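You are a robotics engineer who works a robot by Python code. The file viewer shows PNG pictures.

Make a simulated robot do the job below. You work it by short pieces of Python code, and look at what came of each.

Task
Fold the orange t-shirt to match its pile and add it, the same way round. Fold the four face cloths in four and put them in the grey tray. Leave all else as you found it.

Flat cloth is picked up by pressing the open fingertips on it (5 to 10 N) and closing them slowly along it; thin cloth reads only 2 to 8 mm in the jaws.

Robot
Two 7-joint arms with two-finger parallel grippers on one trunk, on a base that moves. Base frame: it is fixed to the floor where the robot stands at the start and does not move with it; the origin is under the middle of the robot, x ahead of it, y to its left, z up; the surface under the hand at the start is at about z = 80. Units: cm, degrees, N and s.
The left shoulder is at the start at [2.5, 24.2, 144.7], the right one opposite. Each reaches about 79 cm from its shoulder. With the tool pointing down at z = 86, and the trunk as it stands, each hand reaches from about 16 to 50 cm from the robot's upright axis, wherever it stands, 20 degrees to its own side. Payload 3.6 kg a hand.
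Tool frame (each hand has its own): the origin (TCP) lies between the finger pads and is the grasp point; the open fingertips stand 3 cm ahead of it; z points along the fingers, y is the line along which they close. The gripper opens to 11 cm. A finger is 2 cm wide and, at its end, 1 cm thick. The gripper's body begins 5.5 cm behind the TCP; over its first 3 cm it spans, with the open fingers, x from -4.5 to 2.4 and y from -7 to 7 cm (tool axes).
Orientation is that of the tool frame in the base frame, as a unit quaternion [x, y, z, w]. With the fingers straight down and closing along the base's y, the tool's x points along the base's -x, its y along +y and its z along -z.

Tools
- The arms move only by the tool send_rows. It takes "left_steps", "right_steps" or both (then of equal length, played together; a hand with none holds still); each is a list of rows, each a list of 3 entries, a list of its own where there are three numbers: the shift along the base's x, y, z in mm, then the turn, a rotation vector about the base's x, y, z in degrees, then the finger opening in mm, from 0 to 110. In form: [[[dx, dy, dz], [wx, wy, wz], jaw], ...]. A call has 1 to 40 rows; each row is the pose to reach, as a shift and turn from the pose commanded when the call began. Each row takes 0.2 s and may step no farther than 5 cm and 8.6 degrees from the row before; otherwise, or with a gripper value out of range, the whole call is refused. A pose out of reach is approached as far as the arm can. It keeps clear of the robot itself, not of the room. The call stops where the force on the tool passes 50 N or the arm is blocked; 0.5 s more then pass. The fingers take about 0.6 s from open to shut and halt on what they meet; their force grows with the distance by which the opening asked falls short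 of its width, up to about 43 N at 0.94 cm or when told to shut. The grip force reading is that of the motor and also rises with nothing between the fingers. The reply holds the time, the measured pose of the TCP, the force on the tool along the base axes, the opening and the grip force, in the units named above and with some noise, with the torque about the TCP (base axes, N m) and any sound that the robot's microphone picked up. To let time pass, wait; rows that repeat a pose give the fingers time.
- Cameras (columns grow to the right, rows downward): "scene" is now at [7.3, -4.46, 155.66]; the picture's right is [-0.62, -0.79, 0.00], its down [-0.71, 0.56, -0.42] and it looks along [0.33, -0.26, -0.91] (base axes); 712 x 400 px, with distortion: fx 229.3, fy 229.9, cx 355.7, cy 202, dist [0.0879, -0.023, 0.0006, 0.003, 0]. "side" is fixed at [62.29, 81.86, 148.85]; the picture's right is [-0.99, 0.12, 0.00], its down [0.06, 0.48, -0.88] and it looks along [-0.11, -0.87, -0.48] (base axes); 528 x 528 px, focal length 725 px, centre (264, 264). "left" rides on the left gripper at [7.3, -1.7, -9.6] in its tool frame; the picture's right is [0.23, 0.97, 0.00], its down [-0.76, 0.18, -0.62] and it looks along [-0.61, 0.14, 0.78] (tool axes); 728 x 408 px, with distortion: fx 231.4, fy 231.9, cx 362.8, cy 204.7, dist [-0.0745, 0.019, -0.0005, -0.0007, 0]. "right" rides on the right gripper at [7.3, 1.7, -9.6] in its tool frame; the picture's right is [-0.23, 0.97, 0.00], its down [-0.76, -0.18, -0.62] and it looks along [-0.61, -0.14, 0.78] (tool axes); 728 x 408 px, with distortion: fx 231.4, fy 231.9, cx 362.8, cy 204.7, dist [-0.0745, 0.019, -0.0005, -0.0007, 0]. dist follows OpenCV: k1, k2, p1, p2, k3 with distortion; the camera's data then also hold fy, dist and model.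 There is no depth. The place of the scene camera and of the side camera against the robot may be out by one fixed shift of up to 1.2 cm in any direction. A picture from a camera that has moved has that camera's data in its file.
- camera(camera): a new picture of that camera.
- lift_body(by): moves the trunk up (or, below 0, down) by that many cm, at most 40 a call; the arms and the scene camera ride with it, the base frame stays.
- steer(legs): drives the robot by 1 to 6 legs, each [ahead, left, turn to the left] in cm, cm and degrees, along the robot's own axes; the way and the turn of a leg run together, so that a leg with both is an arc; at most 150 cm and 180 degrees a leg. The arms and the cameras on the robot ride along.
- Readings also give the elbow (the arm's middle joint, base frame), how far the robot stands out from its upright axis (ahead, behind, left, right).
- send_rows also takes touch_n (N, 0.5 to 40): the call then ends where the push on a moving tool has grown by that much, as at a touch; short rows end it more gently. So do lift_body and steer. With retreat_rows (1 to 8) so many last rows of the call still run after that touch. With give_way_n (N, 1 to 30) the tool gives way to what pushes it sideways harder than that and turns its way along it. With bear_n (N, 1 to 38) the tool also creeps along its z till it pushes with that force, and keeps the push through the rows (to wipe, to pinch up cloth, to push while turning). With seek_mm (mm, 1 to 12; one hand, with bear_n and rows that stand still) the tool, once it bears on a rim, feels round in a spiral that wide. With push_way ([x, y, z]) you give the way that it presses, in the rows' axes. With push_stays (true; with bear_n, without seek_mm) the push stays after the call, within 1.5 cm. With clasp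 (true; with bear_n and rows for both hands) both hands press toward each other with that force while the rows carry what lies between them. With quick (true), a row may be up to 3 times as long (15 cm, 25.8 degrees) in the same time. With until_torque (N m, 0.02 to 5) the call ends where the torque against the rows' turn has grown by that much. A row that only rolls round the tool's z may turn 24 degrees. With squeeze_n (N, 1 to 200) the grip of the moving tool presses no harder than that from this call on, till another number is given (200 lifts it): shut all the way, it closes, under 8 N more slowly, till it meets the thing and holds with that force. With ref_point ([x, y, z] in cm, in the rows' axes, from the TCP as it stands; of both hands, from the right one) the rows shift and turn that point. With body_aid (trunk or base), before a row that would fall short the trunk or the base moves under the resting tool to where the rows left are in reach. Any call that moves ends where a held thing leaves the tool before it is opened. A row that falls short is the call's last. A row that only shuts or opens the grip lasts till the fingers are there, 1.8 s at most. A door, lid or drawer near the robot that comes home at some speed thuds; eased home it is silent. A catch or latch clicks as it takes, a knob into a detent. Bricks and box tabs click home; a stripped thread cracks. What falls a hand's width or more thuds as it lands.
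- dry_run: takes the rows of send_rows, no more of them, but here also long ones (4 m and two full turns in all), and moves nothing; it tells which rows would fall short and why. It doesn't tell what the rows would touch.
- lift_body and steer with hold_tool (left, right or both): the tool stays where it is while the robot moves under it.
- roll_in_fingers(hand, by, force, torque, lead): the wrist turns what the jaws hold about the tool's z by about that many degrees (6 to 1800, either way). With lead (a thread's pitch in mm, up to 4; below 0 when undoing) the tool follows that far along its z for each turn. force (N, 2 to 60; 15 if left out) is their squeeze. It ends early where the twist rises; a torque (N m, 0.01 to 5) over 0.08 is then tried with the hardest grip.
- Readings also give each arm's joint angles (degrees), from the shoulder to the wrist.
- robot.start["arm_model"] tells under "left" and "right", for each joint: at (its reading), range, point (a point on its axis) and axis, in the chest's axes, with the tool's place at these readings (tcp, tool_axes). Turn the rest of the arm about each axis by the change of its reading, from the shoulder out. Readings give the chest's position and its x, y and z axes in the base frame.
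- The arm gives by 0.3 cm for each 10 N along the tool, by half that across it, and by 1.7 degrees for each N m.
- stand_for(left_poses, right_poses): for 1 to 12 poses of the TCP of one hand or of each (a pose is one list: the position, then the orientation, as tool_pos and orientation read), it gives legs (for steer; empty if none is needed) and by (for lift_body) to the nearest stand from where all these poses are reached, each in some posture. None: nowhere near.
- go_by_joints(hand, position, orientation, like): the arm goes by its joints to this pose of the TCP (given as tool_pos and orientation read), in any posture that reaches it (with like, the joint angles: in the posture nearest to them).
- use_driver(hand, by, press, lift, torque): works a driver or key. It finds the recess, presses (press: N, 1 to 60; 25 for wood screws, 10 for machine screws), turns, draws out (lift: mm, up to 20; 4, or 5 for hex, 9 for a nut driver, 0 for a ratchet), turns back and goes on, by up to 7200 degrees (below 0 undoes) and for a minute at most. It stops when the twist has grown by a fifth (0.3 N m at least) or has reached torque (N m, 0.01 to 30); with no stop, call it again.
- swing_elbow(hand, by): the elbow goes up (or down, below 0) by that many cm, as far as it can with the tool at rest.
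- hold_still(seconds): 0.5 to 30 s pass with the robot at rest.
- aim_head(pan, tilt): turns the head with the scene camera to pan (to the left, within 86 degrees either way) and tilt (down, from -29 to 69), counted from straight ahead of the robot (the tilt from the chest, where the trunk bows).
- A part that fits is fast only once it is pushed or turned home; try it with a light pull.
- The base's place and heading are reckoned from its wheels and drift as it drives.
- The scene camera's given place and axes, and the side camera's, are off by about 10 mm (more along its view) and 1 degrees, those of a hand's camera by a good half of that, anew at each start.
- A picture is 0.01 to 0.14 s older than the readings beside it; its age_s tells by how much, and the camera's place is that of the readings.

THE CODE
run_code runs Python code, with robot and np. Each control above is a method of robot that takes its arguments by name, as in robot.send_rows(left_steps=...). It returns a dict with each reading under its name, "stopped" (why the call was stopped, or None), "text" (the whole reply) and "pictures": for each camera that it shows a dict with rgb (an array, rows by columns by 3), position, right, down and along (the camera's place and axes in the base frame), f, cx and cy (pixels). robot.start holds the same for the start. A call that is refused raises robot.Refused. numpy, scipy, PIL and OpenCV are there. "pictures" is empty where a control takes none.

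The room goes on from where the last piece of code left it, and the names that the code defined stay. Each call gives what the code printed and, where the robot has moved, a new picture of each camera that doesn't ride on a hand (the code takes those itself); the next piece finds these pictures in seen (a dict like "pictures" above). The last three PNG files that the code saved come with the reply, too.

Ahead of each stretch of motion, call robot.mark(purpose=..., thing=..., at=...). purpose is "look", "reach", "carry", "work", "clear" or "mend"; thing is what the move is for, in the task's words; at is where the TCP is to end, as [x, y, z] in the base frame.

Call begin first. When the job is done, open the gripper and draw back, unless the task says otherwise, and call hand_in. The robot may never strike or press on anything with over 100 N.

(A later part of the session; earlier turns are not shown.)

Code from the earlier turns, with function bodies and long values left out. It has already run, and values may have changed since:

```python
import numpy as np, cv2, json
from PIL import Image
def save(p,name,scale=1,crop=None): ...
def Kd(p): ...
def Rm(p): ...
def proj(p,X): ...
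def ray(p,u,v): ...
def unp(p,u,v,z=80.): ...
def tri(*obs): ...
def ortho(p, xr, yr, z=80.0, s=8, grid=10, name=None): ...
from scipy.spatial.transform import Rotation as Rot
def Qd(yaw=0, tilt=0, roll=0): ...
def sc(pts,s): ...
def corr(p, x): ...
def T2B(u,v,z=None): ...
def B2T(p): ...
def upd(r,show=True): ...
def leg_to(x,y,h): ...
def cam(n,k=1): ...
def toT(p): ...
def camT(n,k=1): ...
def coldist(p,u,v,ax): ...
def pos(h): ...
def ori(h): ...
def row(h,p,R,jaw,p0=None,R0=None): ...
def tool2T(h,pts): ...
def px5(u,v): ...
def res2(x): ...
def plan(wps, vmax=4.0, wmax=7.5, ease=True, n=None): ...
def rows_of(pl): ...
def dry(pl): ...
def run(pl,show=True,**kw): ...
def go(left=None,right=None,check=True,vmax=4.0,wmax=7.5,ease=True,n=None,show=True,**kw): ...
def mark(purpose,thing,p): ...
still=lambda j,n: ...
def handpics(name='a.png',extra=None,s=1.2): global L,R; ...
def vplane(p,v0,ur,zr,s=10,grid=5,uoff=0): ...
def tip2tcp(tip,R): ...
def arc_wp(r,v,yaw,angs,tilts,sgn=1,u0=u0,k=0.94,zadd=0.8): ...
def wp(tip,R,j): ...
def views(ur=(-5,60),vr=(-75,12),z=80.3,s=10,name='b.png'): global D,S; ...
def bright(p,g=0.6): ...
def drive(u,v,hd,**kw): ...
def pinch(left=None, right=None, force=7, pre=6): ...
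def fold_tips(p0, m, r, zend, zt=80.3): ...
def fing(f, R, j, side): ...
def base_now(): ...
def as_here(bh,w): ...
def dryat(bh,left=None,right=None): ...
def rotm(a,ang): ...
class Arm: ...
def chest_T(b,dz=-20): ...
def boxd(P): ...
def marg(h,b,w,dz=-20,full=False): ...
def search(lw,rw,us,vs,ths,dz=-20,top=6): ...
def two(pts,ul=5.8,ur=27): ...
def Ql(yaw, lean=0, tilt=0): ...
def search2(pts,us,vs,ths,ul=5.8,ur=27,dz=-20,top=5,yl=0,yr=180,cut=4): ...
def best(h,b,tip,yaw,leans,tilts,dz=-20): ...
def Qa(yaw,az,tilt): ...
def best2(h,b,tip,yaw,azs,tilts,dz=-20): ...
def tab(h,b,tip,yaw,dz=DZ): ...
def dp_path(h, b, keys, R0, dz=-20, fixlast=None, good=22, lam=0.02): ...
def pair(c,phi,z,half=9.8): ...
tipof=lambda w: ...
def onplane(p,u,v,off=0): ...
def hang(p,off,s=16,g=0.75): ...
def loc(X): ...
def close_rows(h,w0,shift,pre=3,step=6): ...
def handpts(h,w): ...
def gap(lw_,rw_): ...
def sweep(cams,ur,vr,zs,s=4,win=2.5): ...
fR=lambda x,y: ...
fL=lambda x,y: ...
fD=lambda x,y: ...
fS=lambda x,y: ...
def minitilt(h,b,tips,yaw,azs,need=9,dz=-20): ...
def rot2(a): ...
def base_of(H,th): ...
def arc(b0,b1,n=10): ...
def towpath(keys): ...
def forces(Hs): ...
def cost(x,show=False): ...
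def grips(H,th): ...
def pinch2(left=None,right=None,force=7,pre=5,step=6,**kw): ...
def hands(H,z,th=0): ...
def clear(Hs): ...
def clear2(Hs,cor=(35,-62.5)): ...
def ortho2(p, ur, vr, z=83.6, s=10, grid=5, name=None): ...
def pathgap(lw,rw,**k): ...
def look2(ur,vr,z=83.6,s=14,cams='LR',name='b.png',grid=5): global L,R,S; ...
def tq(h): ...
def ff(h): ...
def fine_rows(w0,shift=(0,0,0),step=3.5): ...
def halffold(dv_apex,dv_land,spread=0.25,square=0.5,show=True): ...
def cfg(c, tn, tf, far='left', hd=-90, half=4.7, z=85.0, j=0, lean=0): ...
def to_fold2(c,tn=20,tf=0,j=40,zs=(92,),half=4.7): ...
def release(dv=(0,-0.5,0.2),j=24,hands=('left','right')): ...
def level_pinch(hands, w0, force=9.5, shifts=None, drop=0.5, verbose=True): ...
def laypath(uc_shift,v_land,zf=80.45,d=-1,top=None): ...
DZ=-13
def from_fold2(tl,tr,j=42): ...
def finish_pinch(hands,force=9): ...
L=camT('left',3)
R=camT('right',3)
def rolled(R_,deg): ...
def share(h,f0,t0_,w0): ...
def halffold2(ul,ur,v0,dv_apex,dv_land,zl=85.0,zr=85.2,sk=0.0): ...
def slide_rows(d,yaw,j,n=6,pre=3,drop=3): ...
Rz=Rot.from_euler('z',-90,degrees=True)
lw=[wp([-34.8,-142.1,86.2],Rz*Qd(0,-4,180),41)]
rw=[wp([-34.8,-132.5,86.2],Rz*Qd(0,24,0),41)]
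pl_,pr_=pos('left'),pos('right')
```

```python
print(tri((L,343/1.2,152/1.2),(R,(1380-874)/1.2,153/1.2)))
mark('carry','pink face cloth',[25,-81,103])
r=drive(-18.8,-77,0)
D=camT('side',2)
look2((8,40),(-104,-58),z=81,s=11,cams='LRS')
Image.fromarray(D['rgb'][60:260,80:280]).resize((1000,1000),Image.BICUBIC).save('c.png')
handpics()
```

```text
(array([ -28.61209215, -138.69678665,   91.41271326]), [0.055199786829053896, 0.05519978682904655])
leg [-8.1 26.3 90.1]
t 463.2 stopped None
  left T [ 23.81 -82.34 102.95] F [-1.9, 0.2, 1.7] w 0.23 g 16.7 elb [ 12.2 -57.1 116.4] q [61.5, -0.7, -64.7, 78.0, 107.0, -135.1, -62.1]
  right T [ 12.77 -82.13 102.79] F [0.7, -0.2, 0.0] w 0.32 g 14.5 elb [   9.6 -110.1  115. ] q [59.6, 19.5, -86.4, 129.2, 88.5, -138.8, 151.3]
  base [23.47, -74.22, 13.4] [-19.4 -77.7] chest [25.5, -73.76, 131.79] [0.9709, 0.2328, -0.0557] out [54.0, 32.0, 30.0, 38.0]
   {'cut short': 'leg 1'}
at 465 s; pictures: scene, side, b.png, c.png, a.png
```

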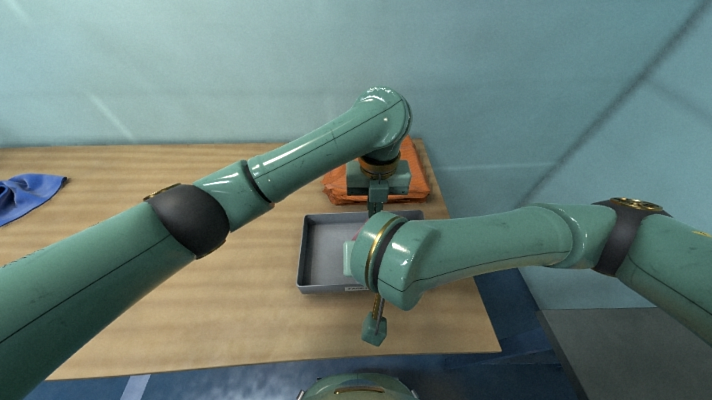

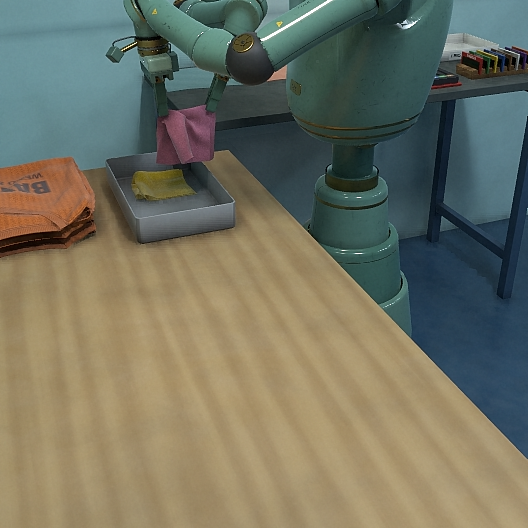

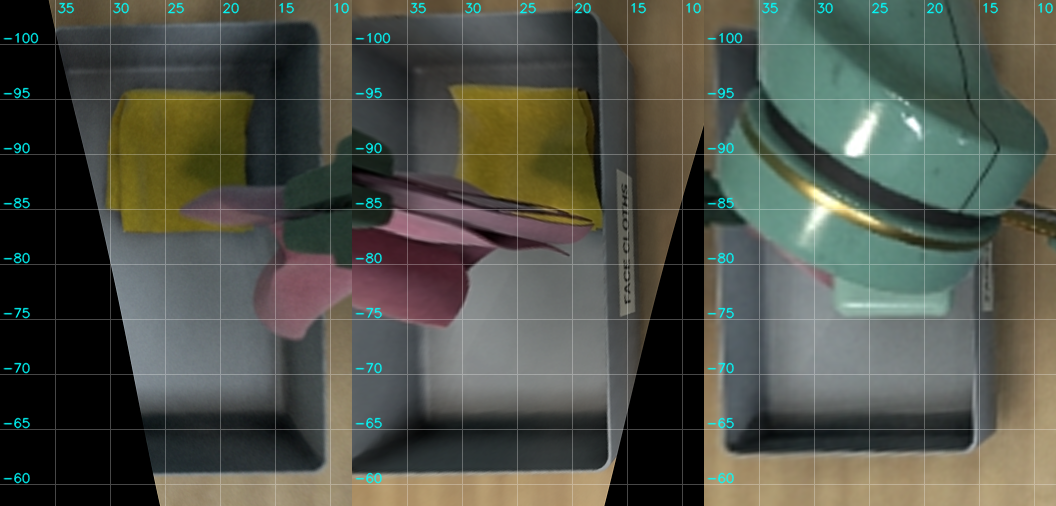

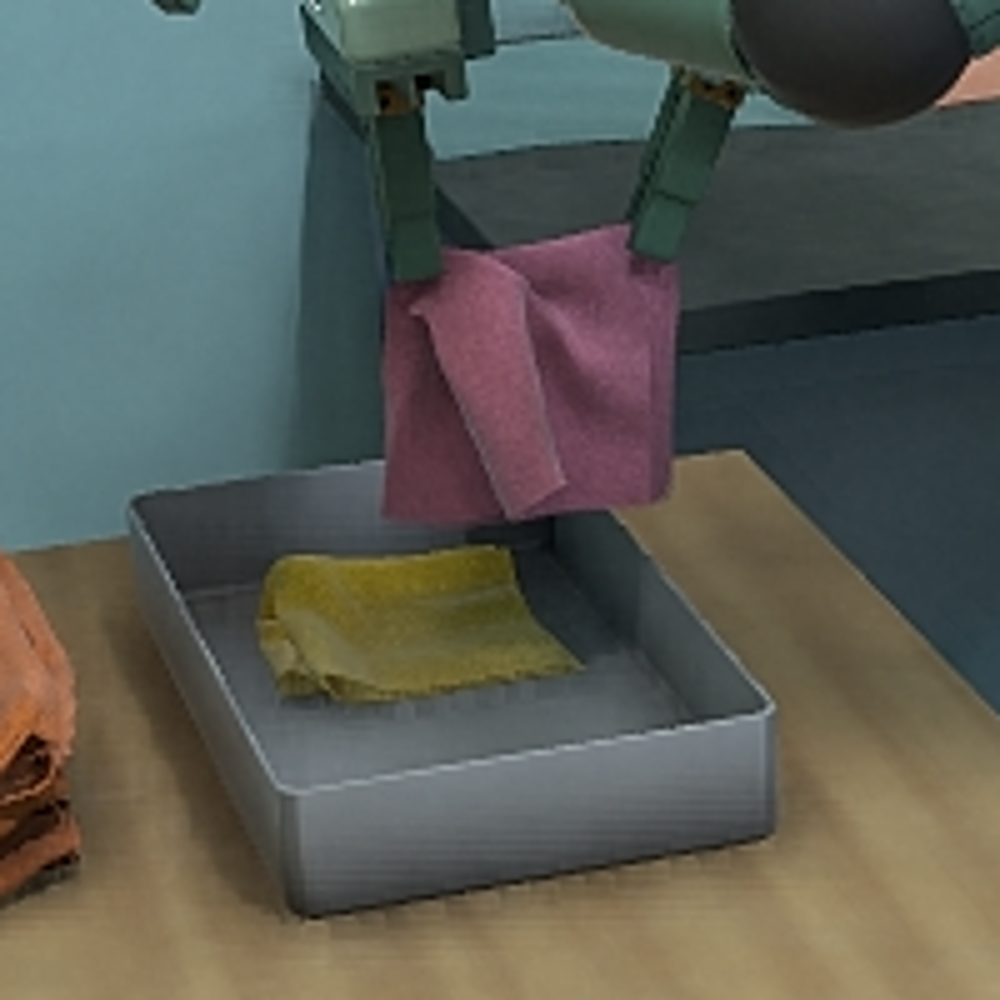

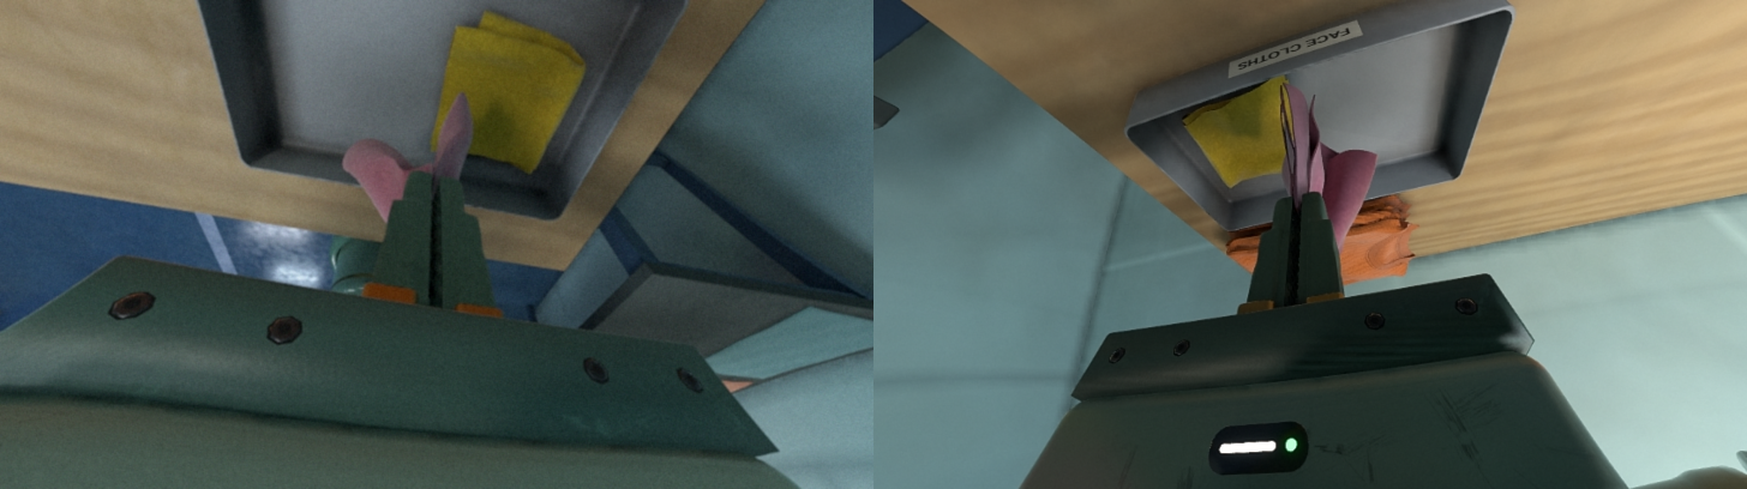

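```python
print(r['text'])
```

```text
time_s: 463.2
left_tool_pos: [66.5, -67.94, 102.95]
left_orientation: [0.992, 0.117, -0.038, 0.005]
left_wrist_force: [-1.9, 0.2, 1.7]
left_wrist_torque: [0.08, -0.1, -0.01]
left_grip_width: 0.23
left_grip_force: 16.7
left_joint angles: [61.5, -0.7, -64.7, 78.0, 107.0, -135.1, -62.1]
left_elbow: [48.99, -46.4, 116.41]
right_tool_pos: [55.75, -70.48, 102.79]
right_orientation: [-0.117, 0.971, 0.023, 0.207]
right_wrist_force: [0.7, -0.2, 0.0]
right_wrist_torque: [0.06, 0.01, -0.01]
right_grip_width: 0.32
right_grip_force: 14.5
right_joint angles: [59.6, 19.5, -86.4, 129.2, 88.5, -138.8, 151.3]
right_elbow: [59.6, -98.39, 115.0]
trunk travel left (down, up): [-43.1, 33.2]
robot x, y, heading: [23.47, -74.22, 13.4]
stands out: [54.0, 32.0, 30.0, 38.0]
chest position: [25.5, -73.76, 131.79]
chest axes: [[0.9709, 0.2328, -0.0557], [-0.2332, 0.9724, -0.0003], [0.0541, 0.0133, 0.9984]]
head pan, tilt: [-0.1, 52.1]
cut short: leg 1
at 465 s; pictures: none, as the robot has not moved
```

```python
lw,rw=laypath(5.7,-80.9,zf=80.45,d=-1)
tl=tipof((pos('left'),ori('left'),0)); tr=tipof((pos('right'),ori('right'),0))
lw=[wp([tl[0]+4.6,-71.0,97.6],ori('left'),0)]+lw; rw=[wp([tr[0]+4.6,-70.9,97.6+tr[2]-tl[2]],ori('right'),0)]+rw
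print([np.round(tipof(w),1) for w in lw]); print([np.round(tipof(w),1) for w in rw])
mark('carry','pink face cloth',lw[-1][0])
r=go(left=lw,right=rw,vmax=2.6)
D=camT('side',2)
look2((8,40),(-104,-58),z=81.3,s=11,cams='LRS')
Image.fromarray(D['rgb'][100:260,80:260]).resize((1080,960),Image.BICUBIC).save('c.png')
handpics()
```

```text
[array([ 28.2, -71. ,  97.6]), array([ 29.3, -68.3,  93. ]), array([ 29.3, -70.3,  90.6]), array([ 29.3, -73.9,  87. ]), array([ 29.3, -77.9,  83.6]), array([ 29.3, -80.9,  81.7])]
[array([ 18.6, -70.9,  97.7]), array([ 19.7, -68.2,  93.1]), array([ 19.7, -70.2,  90.7]), array([ 19.7, -73.8,  87. ]), array([ 19.7, -77.8,  83.6]), array([ 19.7, -80.8,  81.8])]
t 469.2 stopped None
  left T [ 29.56 -80.95  84.73] F [-1.8, 0.4, 3.8] w 0.23 g 17.7 elb [  9.  -66.9 116.4] q [57.8, -19.6, -59.8, 15.9, 68.0, -85.4, -120.1]
  right T [ 18.45 -80.86  84.53] F [0.9, -0.3, 0.2] w 0.32 g 13.9 elb [   5.7 -108.1  109.7] q [48.1, 15.9, -94.6, 94.1, 47.6, -92.5, 117.5]
  base [23.48, -74.24, 13.3] [-19.4 -77.7] chest [25.54, -73.79, 131.8] [0.9711, 0.2319, -0.0559] out [60.0, 32.0, 31.0, 36.0]
   {"left joints allow a turn about the tool's z of": [50.0, -290.0], "right joints allow a turn about the tool's z of": [100.0, -320.0]}
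at 469 s; pictures: scene, side, b.png, c.png, a.png
```

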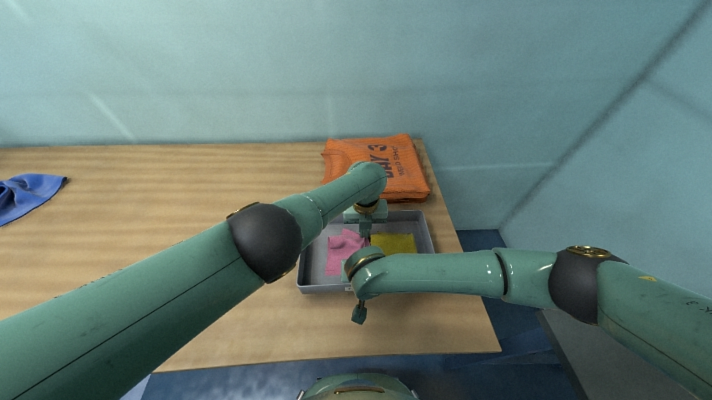

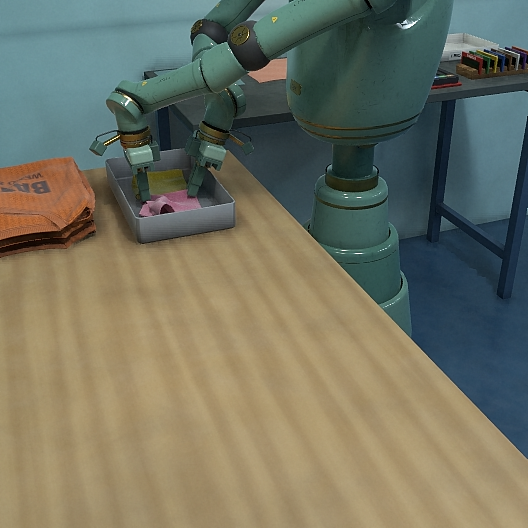

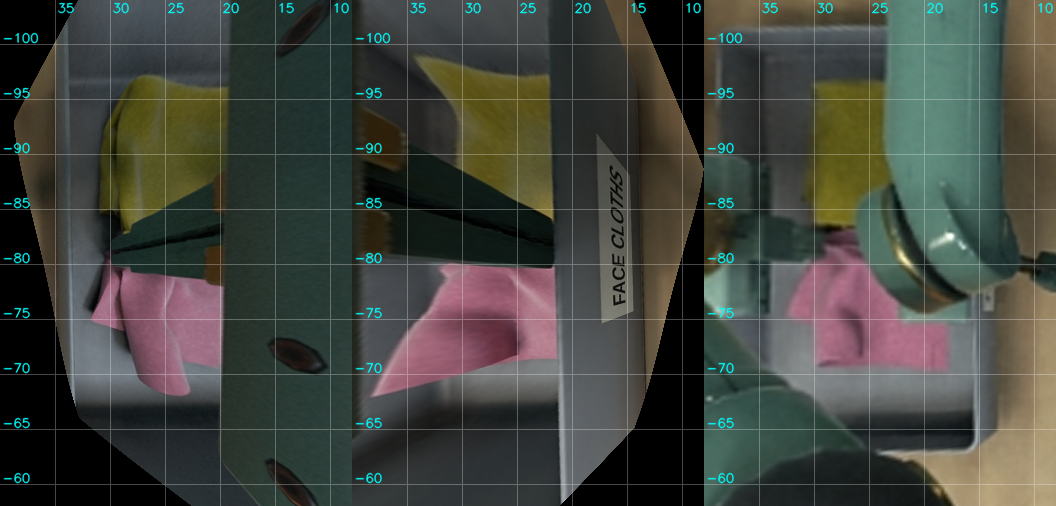

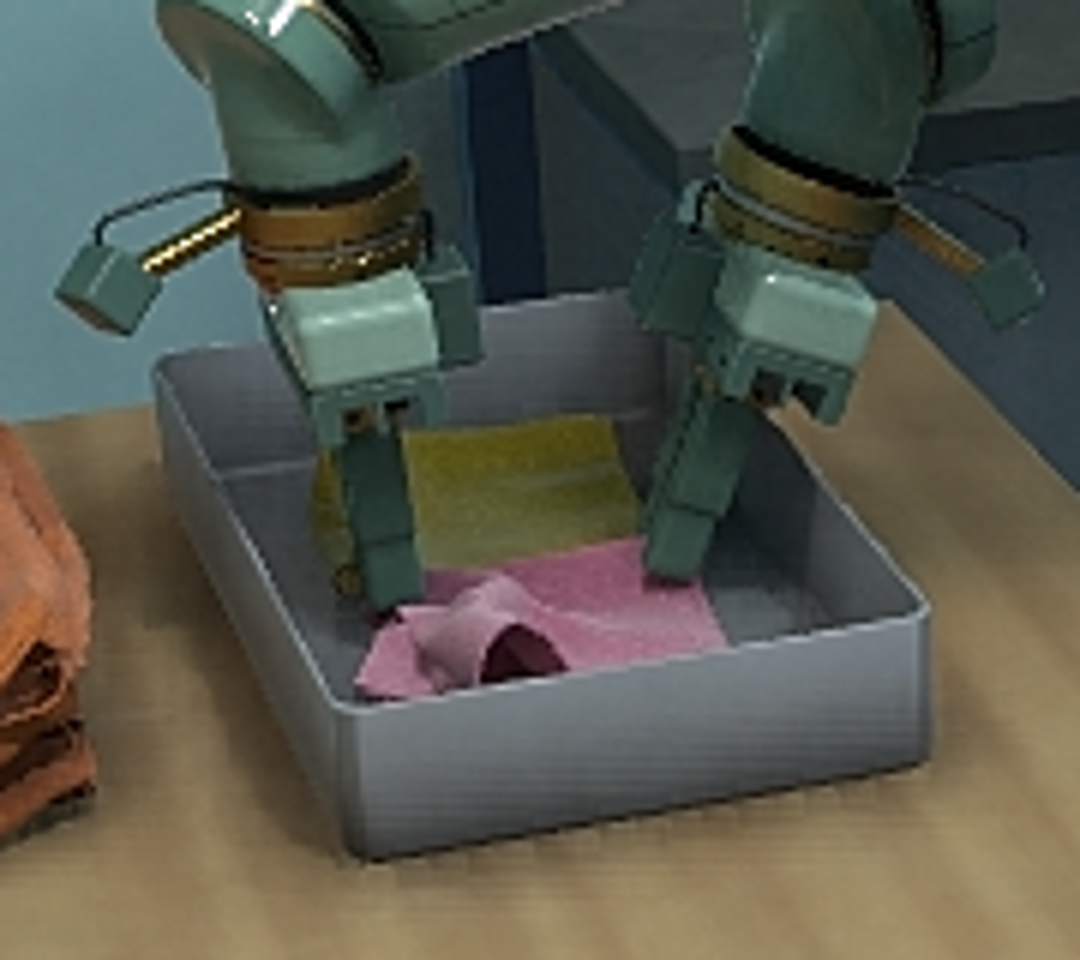

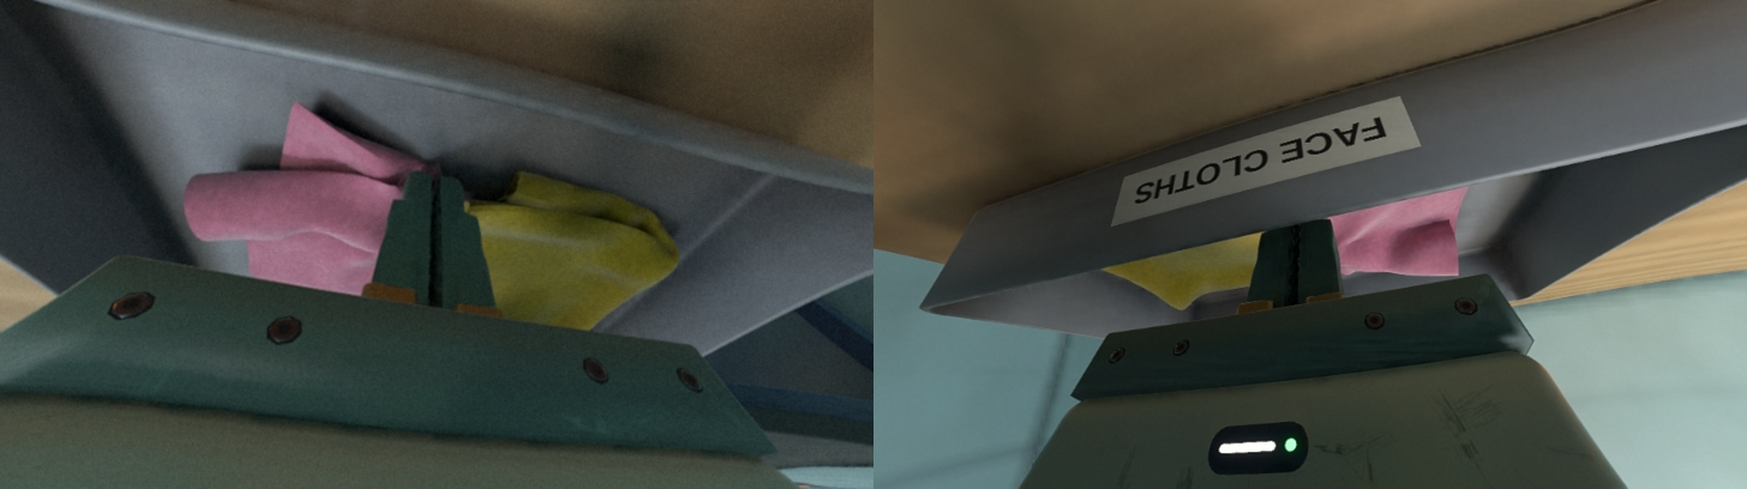

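```python
L=camT('left',4);S=camT('scene',4)
a=Image.fromarray(L['rgb'][60:270,130:410]).resize((1000,750),Image.LANCZOS)
b=Image.fromarray(S['rgb'][218:288,315:385]).resize((750,750),Image.LANCZOS)
Image.fromarray(np.hstack([np.array(a),np.array(b)])).save('d.png')
b0=base_now()
for lean in(-35,-25,0,25,35):
    Rx=Rot.from_euler('x',lean,degrees=True)
    print(lean,np.round((Rx*Qd(0,0,0)).apply([0,0,1]),2),[(round(marg('left',b0,wp([29.3,v,80.45+h],Rx*Qd(0,-4,180),0),DZ)),round(marg('right',b0,wp([19.7,v,80.5+h],Rx*Qd(0,24,0),0),DZ))) for v,h in((-69,16),(-69,12.6),(-74,6.5),(-81,1.25))])
```

```text
-35 [ 0.   -0.57 -0.82] [(46, -3), (41, -5), (28, 5), (11, 16)]
-25 [ 0.   -0.42 -0.91] [(48, 4), (43, 3), (29, 12), (11, 23)]
0 [ 0.  0. -1.] [(42, 20), (38, 20), (22, 29), (1, 40)]
25 [ 0.    0.42 -0.91] [(25, 35), (21, 35), (2, 41), (-23, 44)]
35 [ 0.    0.57 -0.82] [(17, 33), (12, 37), (-9, 41), (-34, 45)]
at 469 s; pictures: d.png
```

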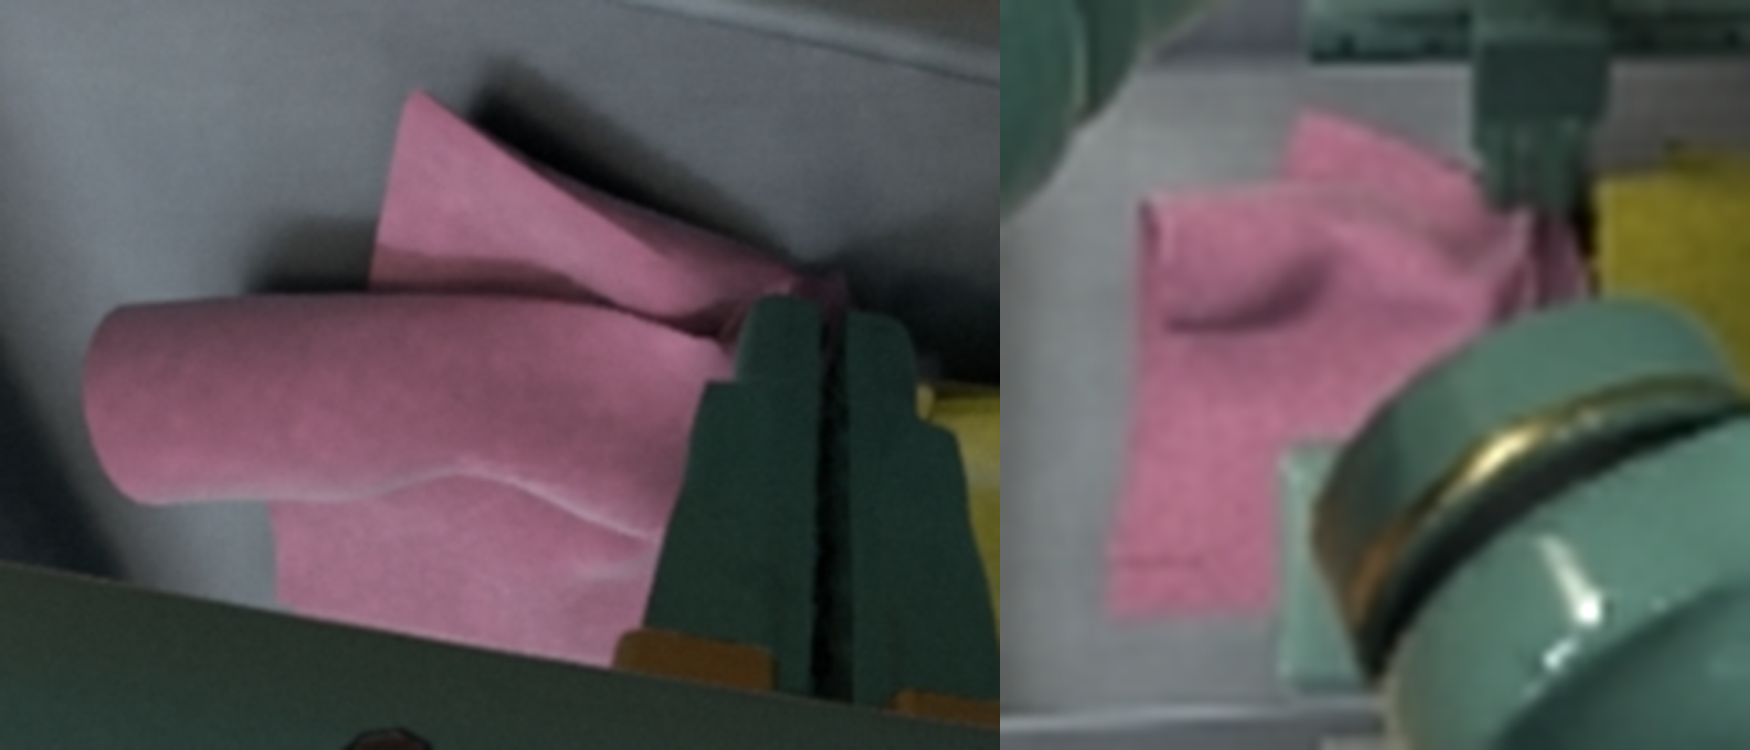

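```python
def lw_rw(prof,ul,ur,zf,dz=0.08,dv=0.1):
    lw=[];rw=[]
    for v,h,lean in prof:
        Rx=Rot.from_euler('x',lean,degrees=True)
        lw.append(wp([ul,v,zf+h],Rx*Qd(0,-4,180),0)); rw.append(wp([ur,v+dv,zf+h+dz],Rx*Qd(0,24,0),0))
    return lw,rw
lw,rw=lw_rw([(-79,5,0),(-75.5,11,12),(-72.0,15.5,28)],29.3,19.7,80.45)
mark('mend','pink face cloth',lw[-1][0])
r=go(left=lw,right=rw,vmax=2.6)
D=camT('side',2)
Image.fromarray(D['rgb'][90:250,80:260]).resize((1080,960),Image.BICUBIC).save('c.png')
handpics()
```

```text
t 472.3 stopped None
  left T [ 29.4  -73.37  98.53] F [-1.4, 0.6, 1.9] w 0.23 g 17.2 elb [ 11.9 -60.3 117. ] q [62.3, -6.2, -67.1, 53.5, 101.5, -154.1, -62.9]
  right T [ 18.57 -73.25  98.49] F [0.1, -0.7, -0.6] w 0.32 g 13.4 elb [   7.1 -110.   111.9] q [51.6, 19.2, -82.5, 112.8, 50.9, -83.4, 119.9]
  base [23.48, -74.24, 13.3] [-19.4 -77.7] chest [25.55, -73.81, 131.84] [0.9711, 0.2319, -0.0558] out [60.0, 32.0, 30.0, 37.0]
   {"left joints allow a turn about the tool's z of": [110.0, -250.0], "right joints allow a turn about the tool's z of": [90.0, -220.0]}
at 473 s; pictures: scene, side, c.png, a.png
```

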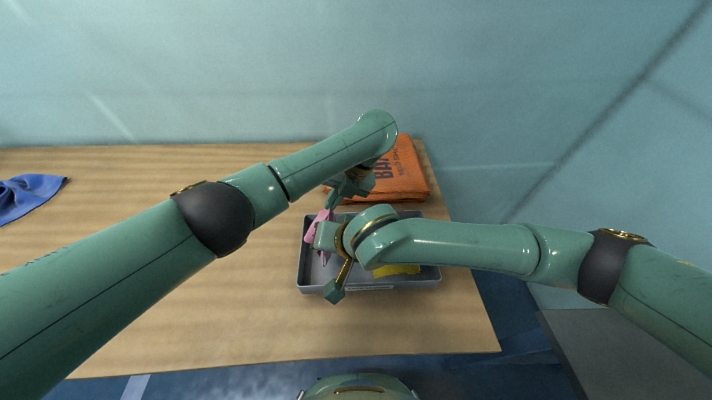

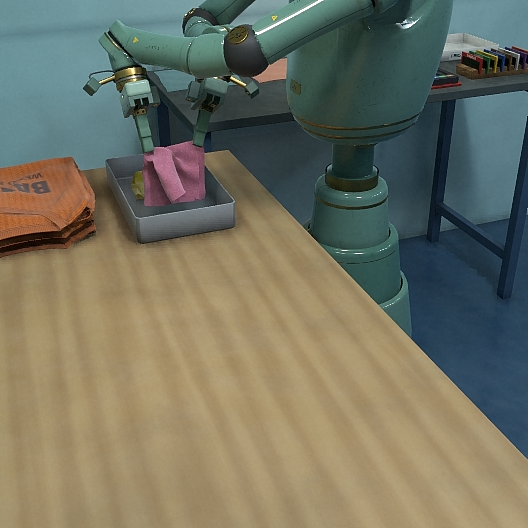

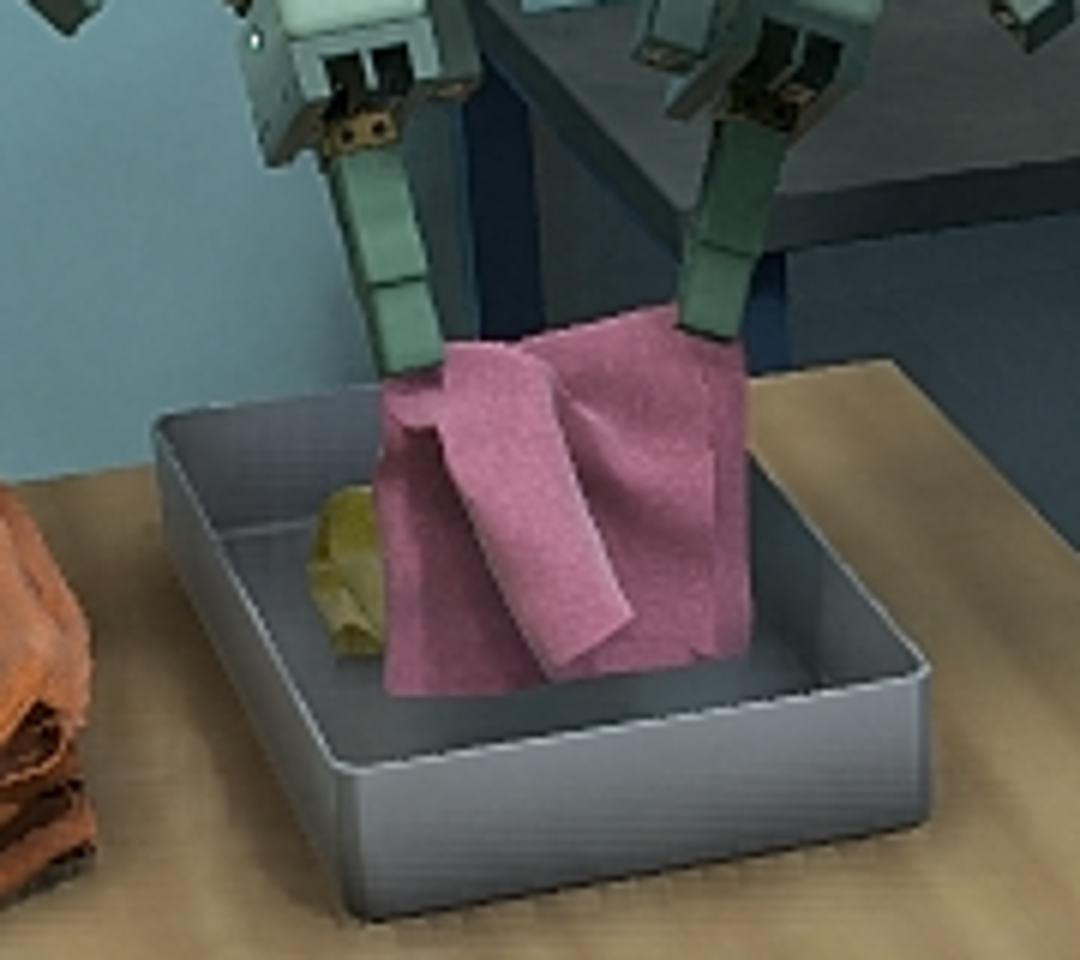

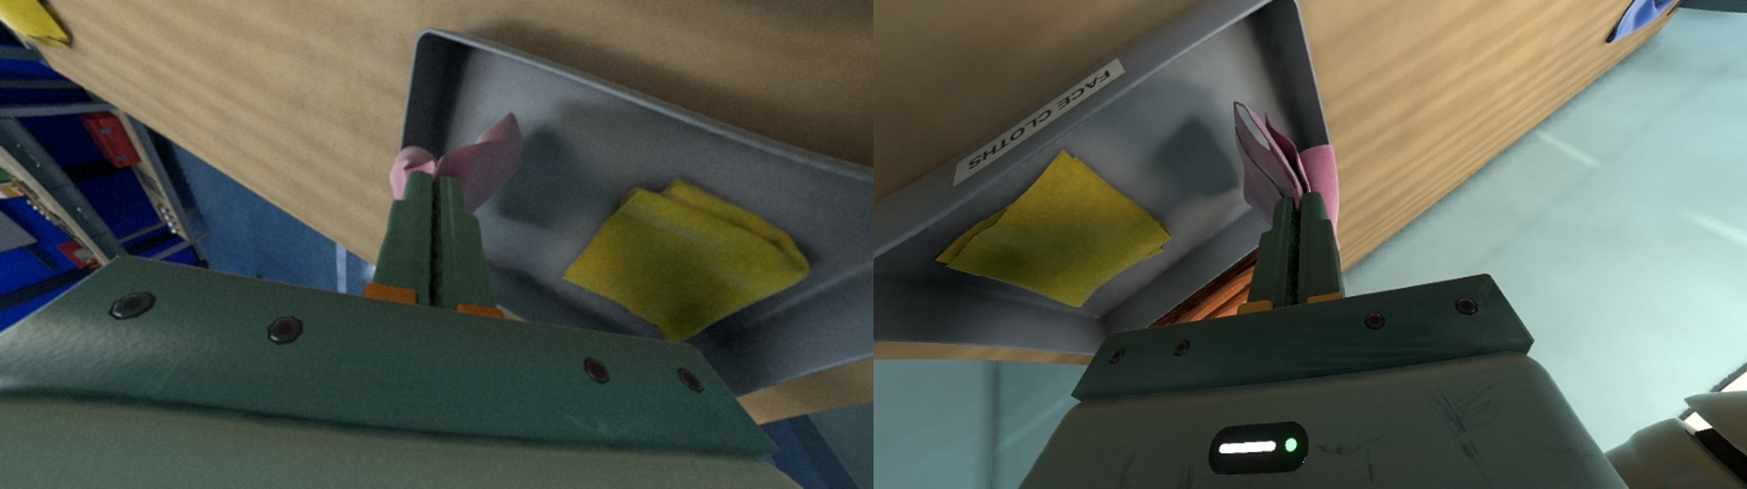

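```python
def onray(p,u,v,c,dist):
    w=ray(p,u,v); o=p['position']-c; bq=w@o; disc=bq*bq-(o@o-dist*dist)
    return p['position']+w*(-bq+np.sqrt(disc))
tl=tipof((pos('left'),ori('left'),0)); tr=tipof((pos('right'),ori('right'),0)); print(tl,tr)
print('bottom nose corner',[np.round(onray(L,513/1.2,113/1.2,tl,d),1) for d in(11,12)])
print('bottom near corner',[np.round(onray(R,(1236-874)/1.2,103/1.2,tr,d),1) for d in(11,12)])
print('top near corner',[np.round(onray(R,(1266-874)/1.2,112/1.2,tr,d),1) for d in(11,12)])
print('top tube',tri((L,400/1.2,152/1.2),(R,(1330-874)/1.2,146/1.2)))
```

```text
[ 29.20491025 -71.96463828  95.88734649] [ 19.79161025 -71.97192776  96.06797477]
bottom nose corner [array([ 31.1, -72.2,  85.1]), array([ 30.8, -72. ,  84. ])]
bottom near corner [array([ 19.1, -70.7,  85.2]), array([ 19.7, -70.5,  84.2])]
top near corner [array([ 20.8, -68.9,  85.5]), array([ 21.4, -68.7,  84.6])]
top tube (array([ 25.75313157, -65.1366578 ,  87.60430161]), [0.03891243399042202, 0.0389124339904086])
at 473 s; pictures: none, as the robot has not moved
```

```python
lw,rw=lw_rw([(-69.2,13.0,28),(-71.8,11.3,28),(-75,8.8,20),(-78.2,5.2,9),(-80.8,1.4,0)],29.2,19.6,80.45)
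mark('carry','pink face cloth',lw[-1][0])
r=go(left=lw,right=rw,vmax=2.2)
D=camT('side',2)
look2((8,40),(-104,-58),z=81.3,s=11,cams='LRS')
Image.fromarray(D['rgb'][100:260,80:260]).resize((1080,960),Image.BICUBIC).save('c.png')
handpics()
```

```text
t 476.2 stopped None
  left T [ 29.41 -80.75  84.92] F [-2.3, 0.5, 5.3] w 0.23 g 17.4 elb [  9.3 -65.6 115.8] q [58.1, -16.5, -68.6, 21.2, 77.0, -86.7, -116.0]
  right T [ 18.36 -80.7   84.64] F [1.4, -0.4, 1.4] w 0.32 g 14.4 elb [   5.5 -108.3  109.6] q [47.5, 16.1, -93.9, 94.5, 46.9, -92.0, 116.3]
  base [23.48, -74.24, 13.3] [-19.4 -77.7] chest [25.53, -73.81, 131.83] [0.9711, 0.2319, -0.0557] out [60.0, 32.0, 31.0, 36.0]
   {"left joints allow a turn about the tool's z of": [50.0, -290.0], "right joints allow a turn about the tool's z of": [100.0, -320.0]}
at 476 s; pictures: scene, side, b.png, c.png, a.png
```

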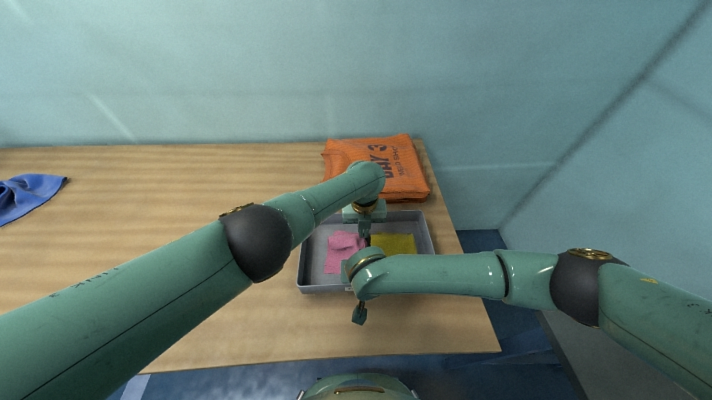

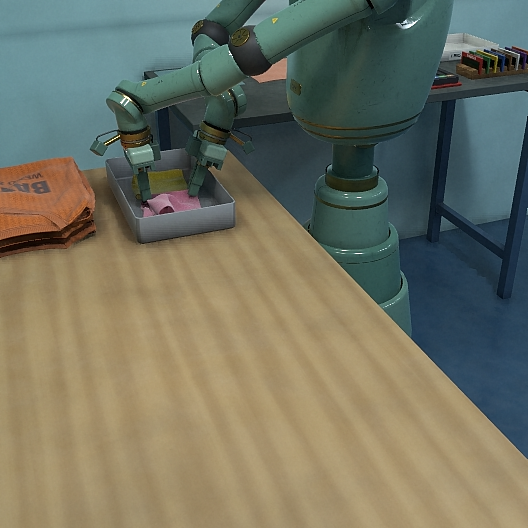

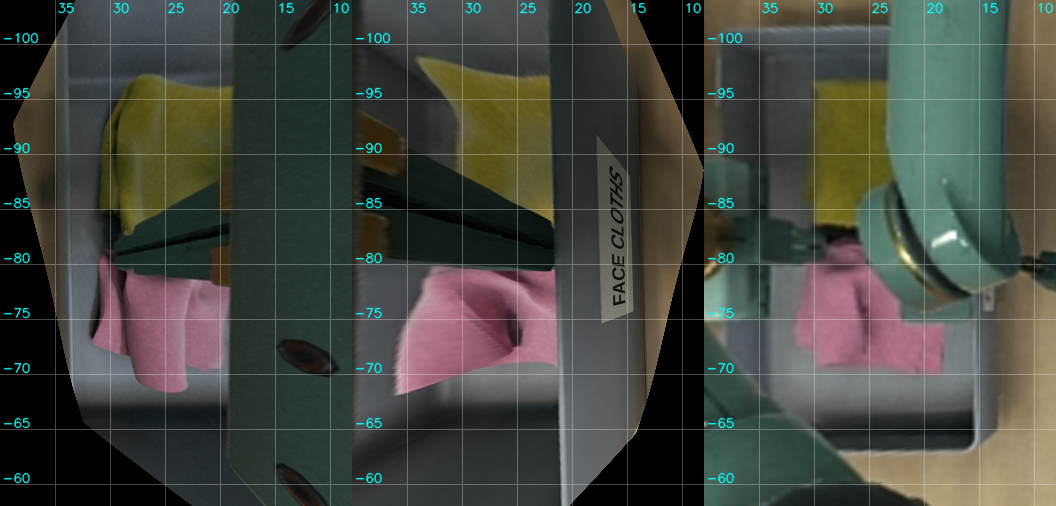

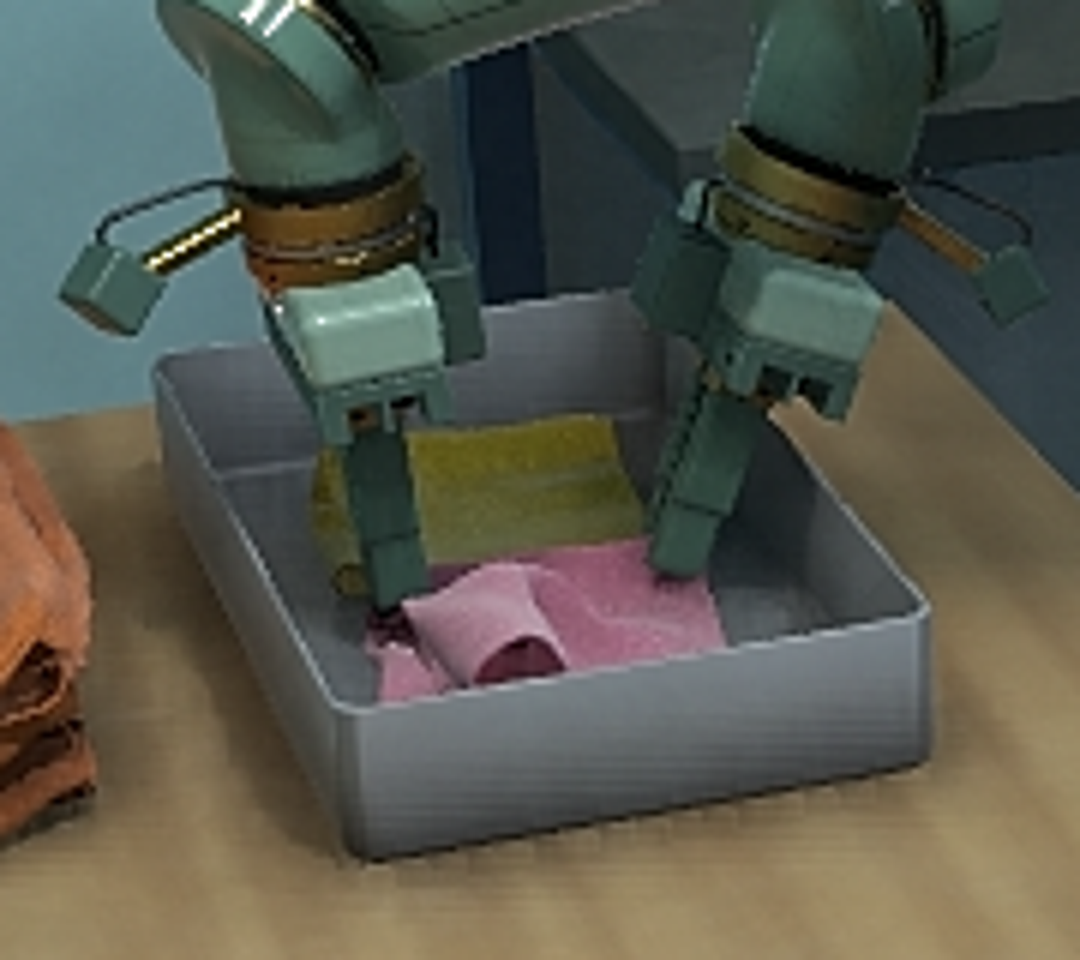

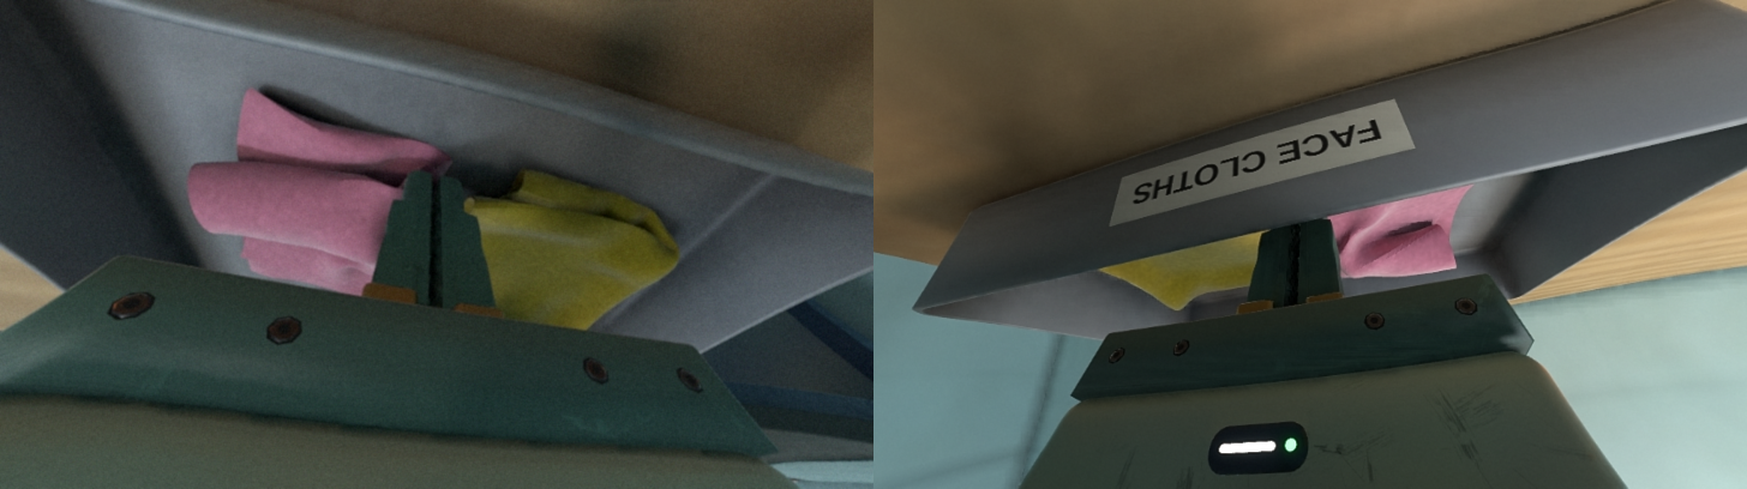

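```python
p=pos('left')
mark('clear','pink face cloth',p+[0,0,8])
r=go(left=[(p+np.array([0,-0.3,0.3]),ori('left'),20),(p+np.array([0,-0.3,3.0]),ori('left'),24),(p+np.array([-0.5,1.5,9]),ori('left'),24)],show=True)
D=camT('side',2)
look2((8,40),(-104,-58),z=81.3,s=11,cams='LRS')
Image.fromarray(D['rgb'][100:260,80:260]).resize((1080,960),Image.BICUBIC).save('c.png')
handpics()
```

```text
t 477.5 stopped None
  left T [ 28.87 -79.21  93.87] F [-0.6, 0.2, 1.6] w 2.42 g 0.0 elb [ 11.3 -57.4 115. ] q [58.7, -1.0, -66.6, 58.4, 89.2, -112.2, -90.1]
  right T [ 18.33 -80.69  84.65] F [0.3, -0.3, 0.6] w 0.32 g 14.0 elb [   5.5 -108.4  109.5] q [47.5, 16.2, -93.9, 94.7, 47.0, -92.1, 116.4]
  base [23.48, -74.24, 13.3] [-19.4 -77.7] chest [25.55, -73.81, 131.78] [0.9711, 0.2319, -0.056] out [59.0, 32.0, 30.0, 36.0]
   {"left joints allow a turn about the tool's z of": [80.0, -260.0]}
at 478 s; pictures: scene, side, b.png, c.png, a.png
```

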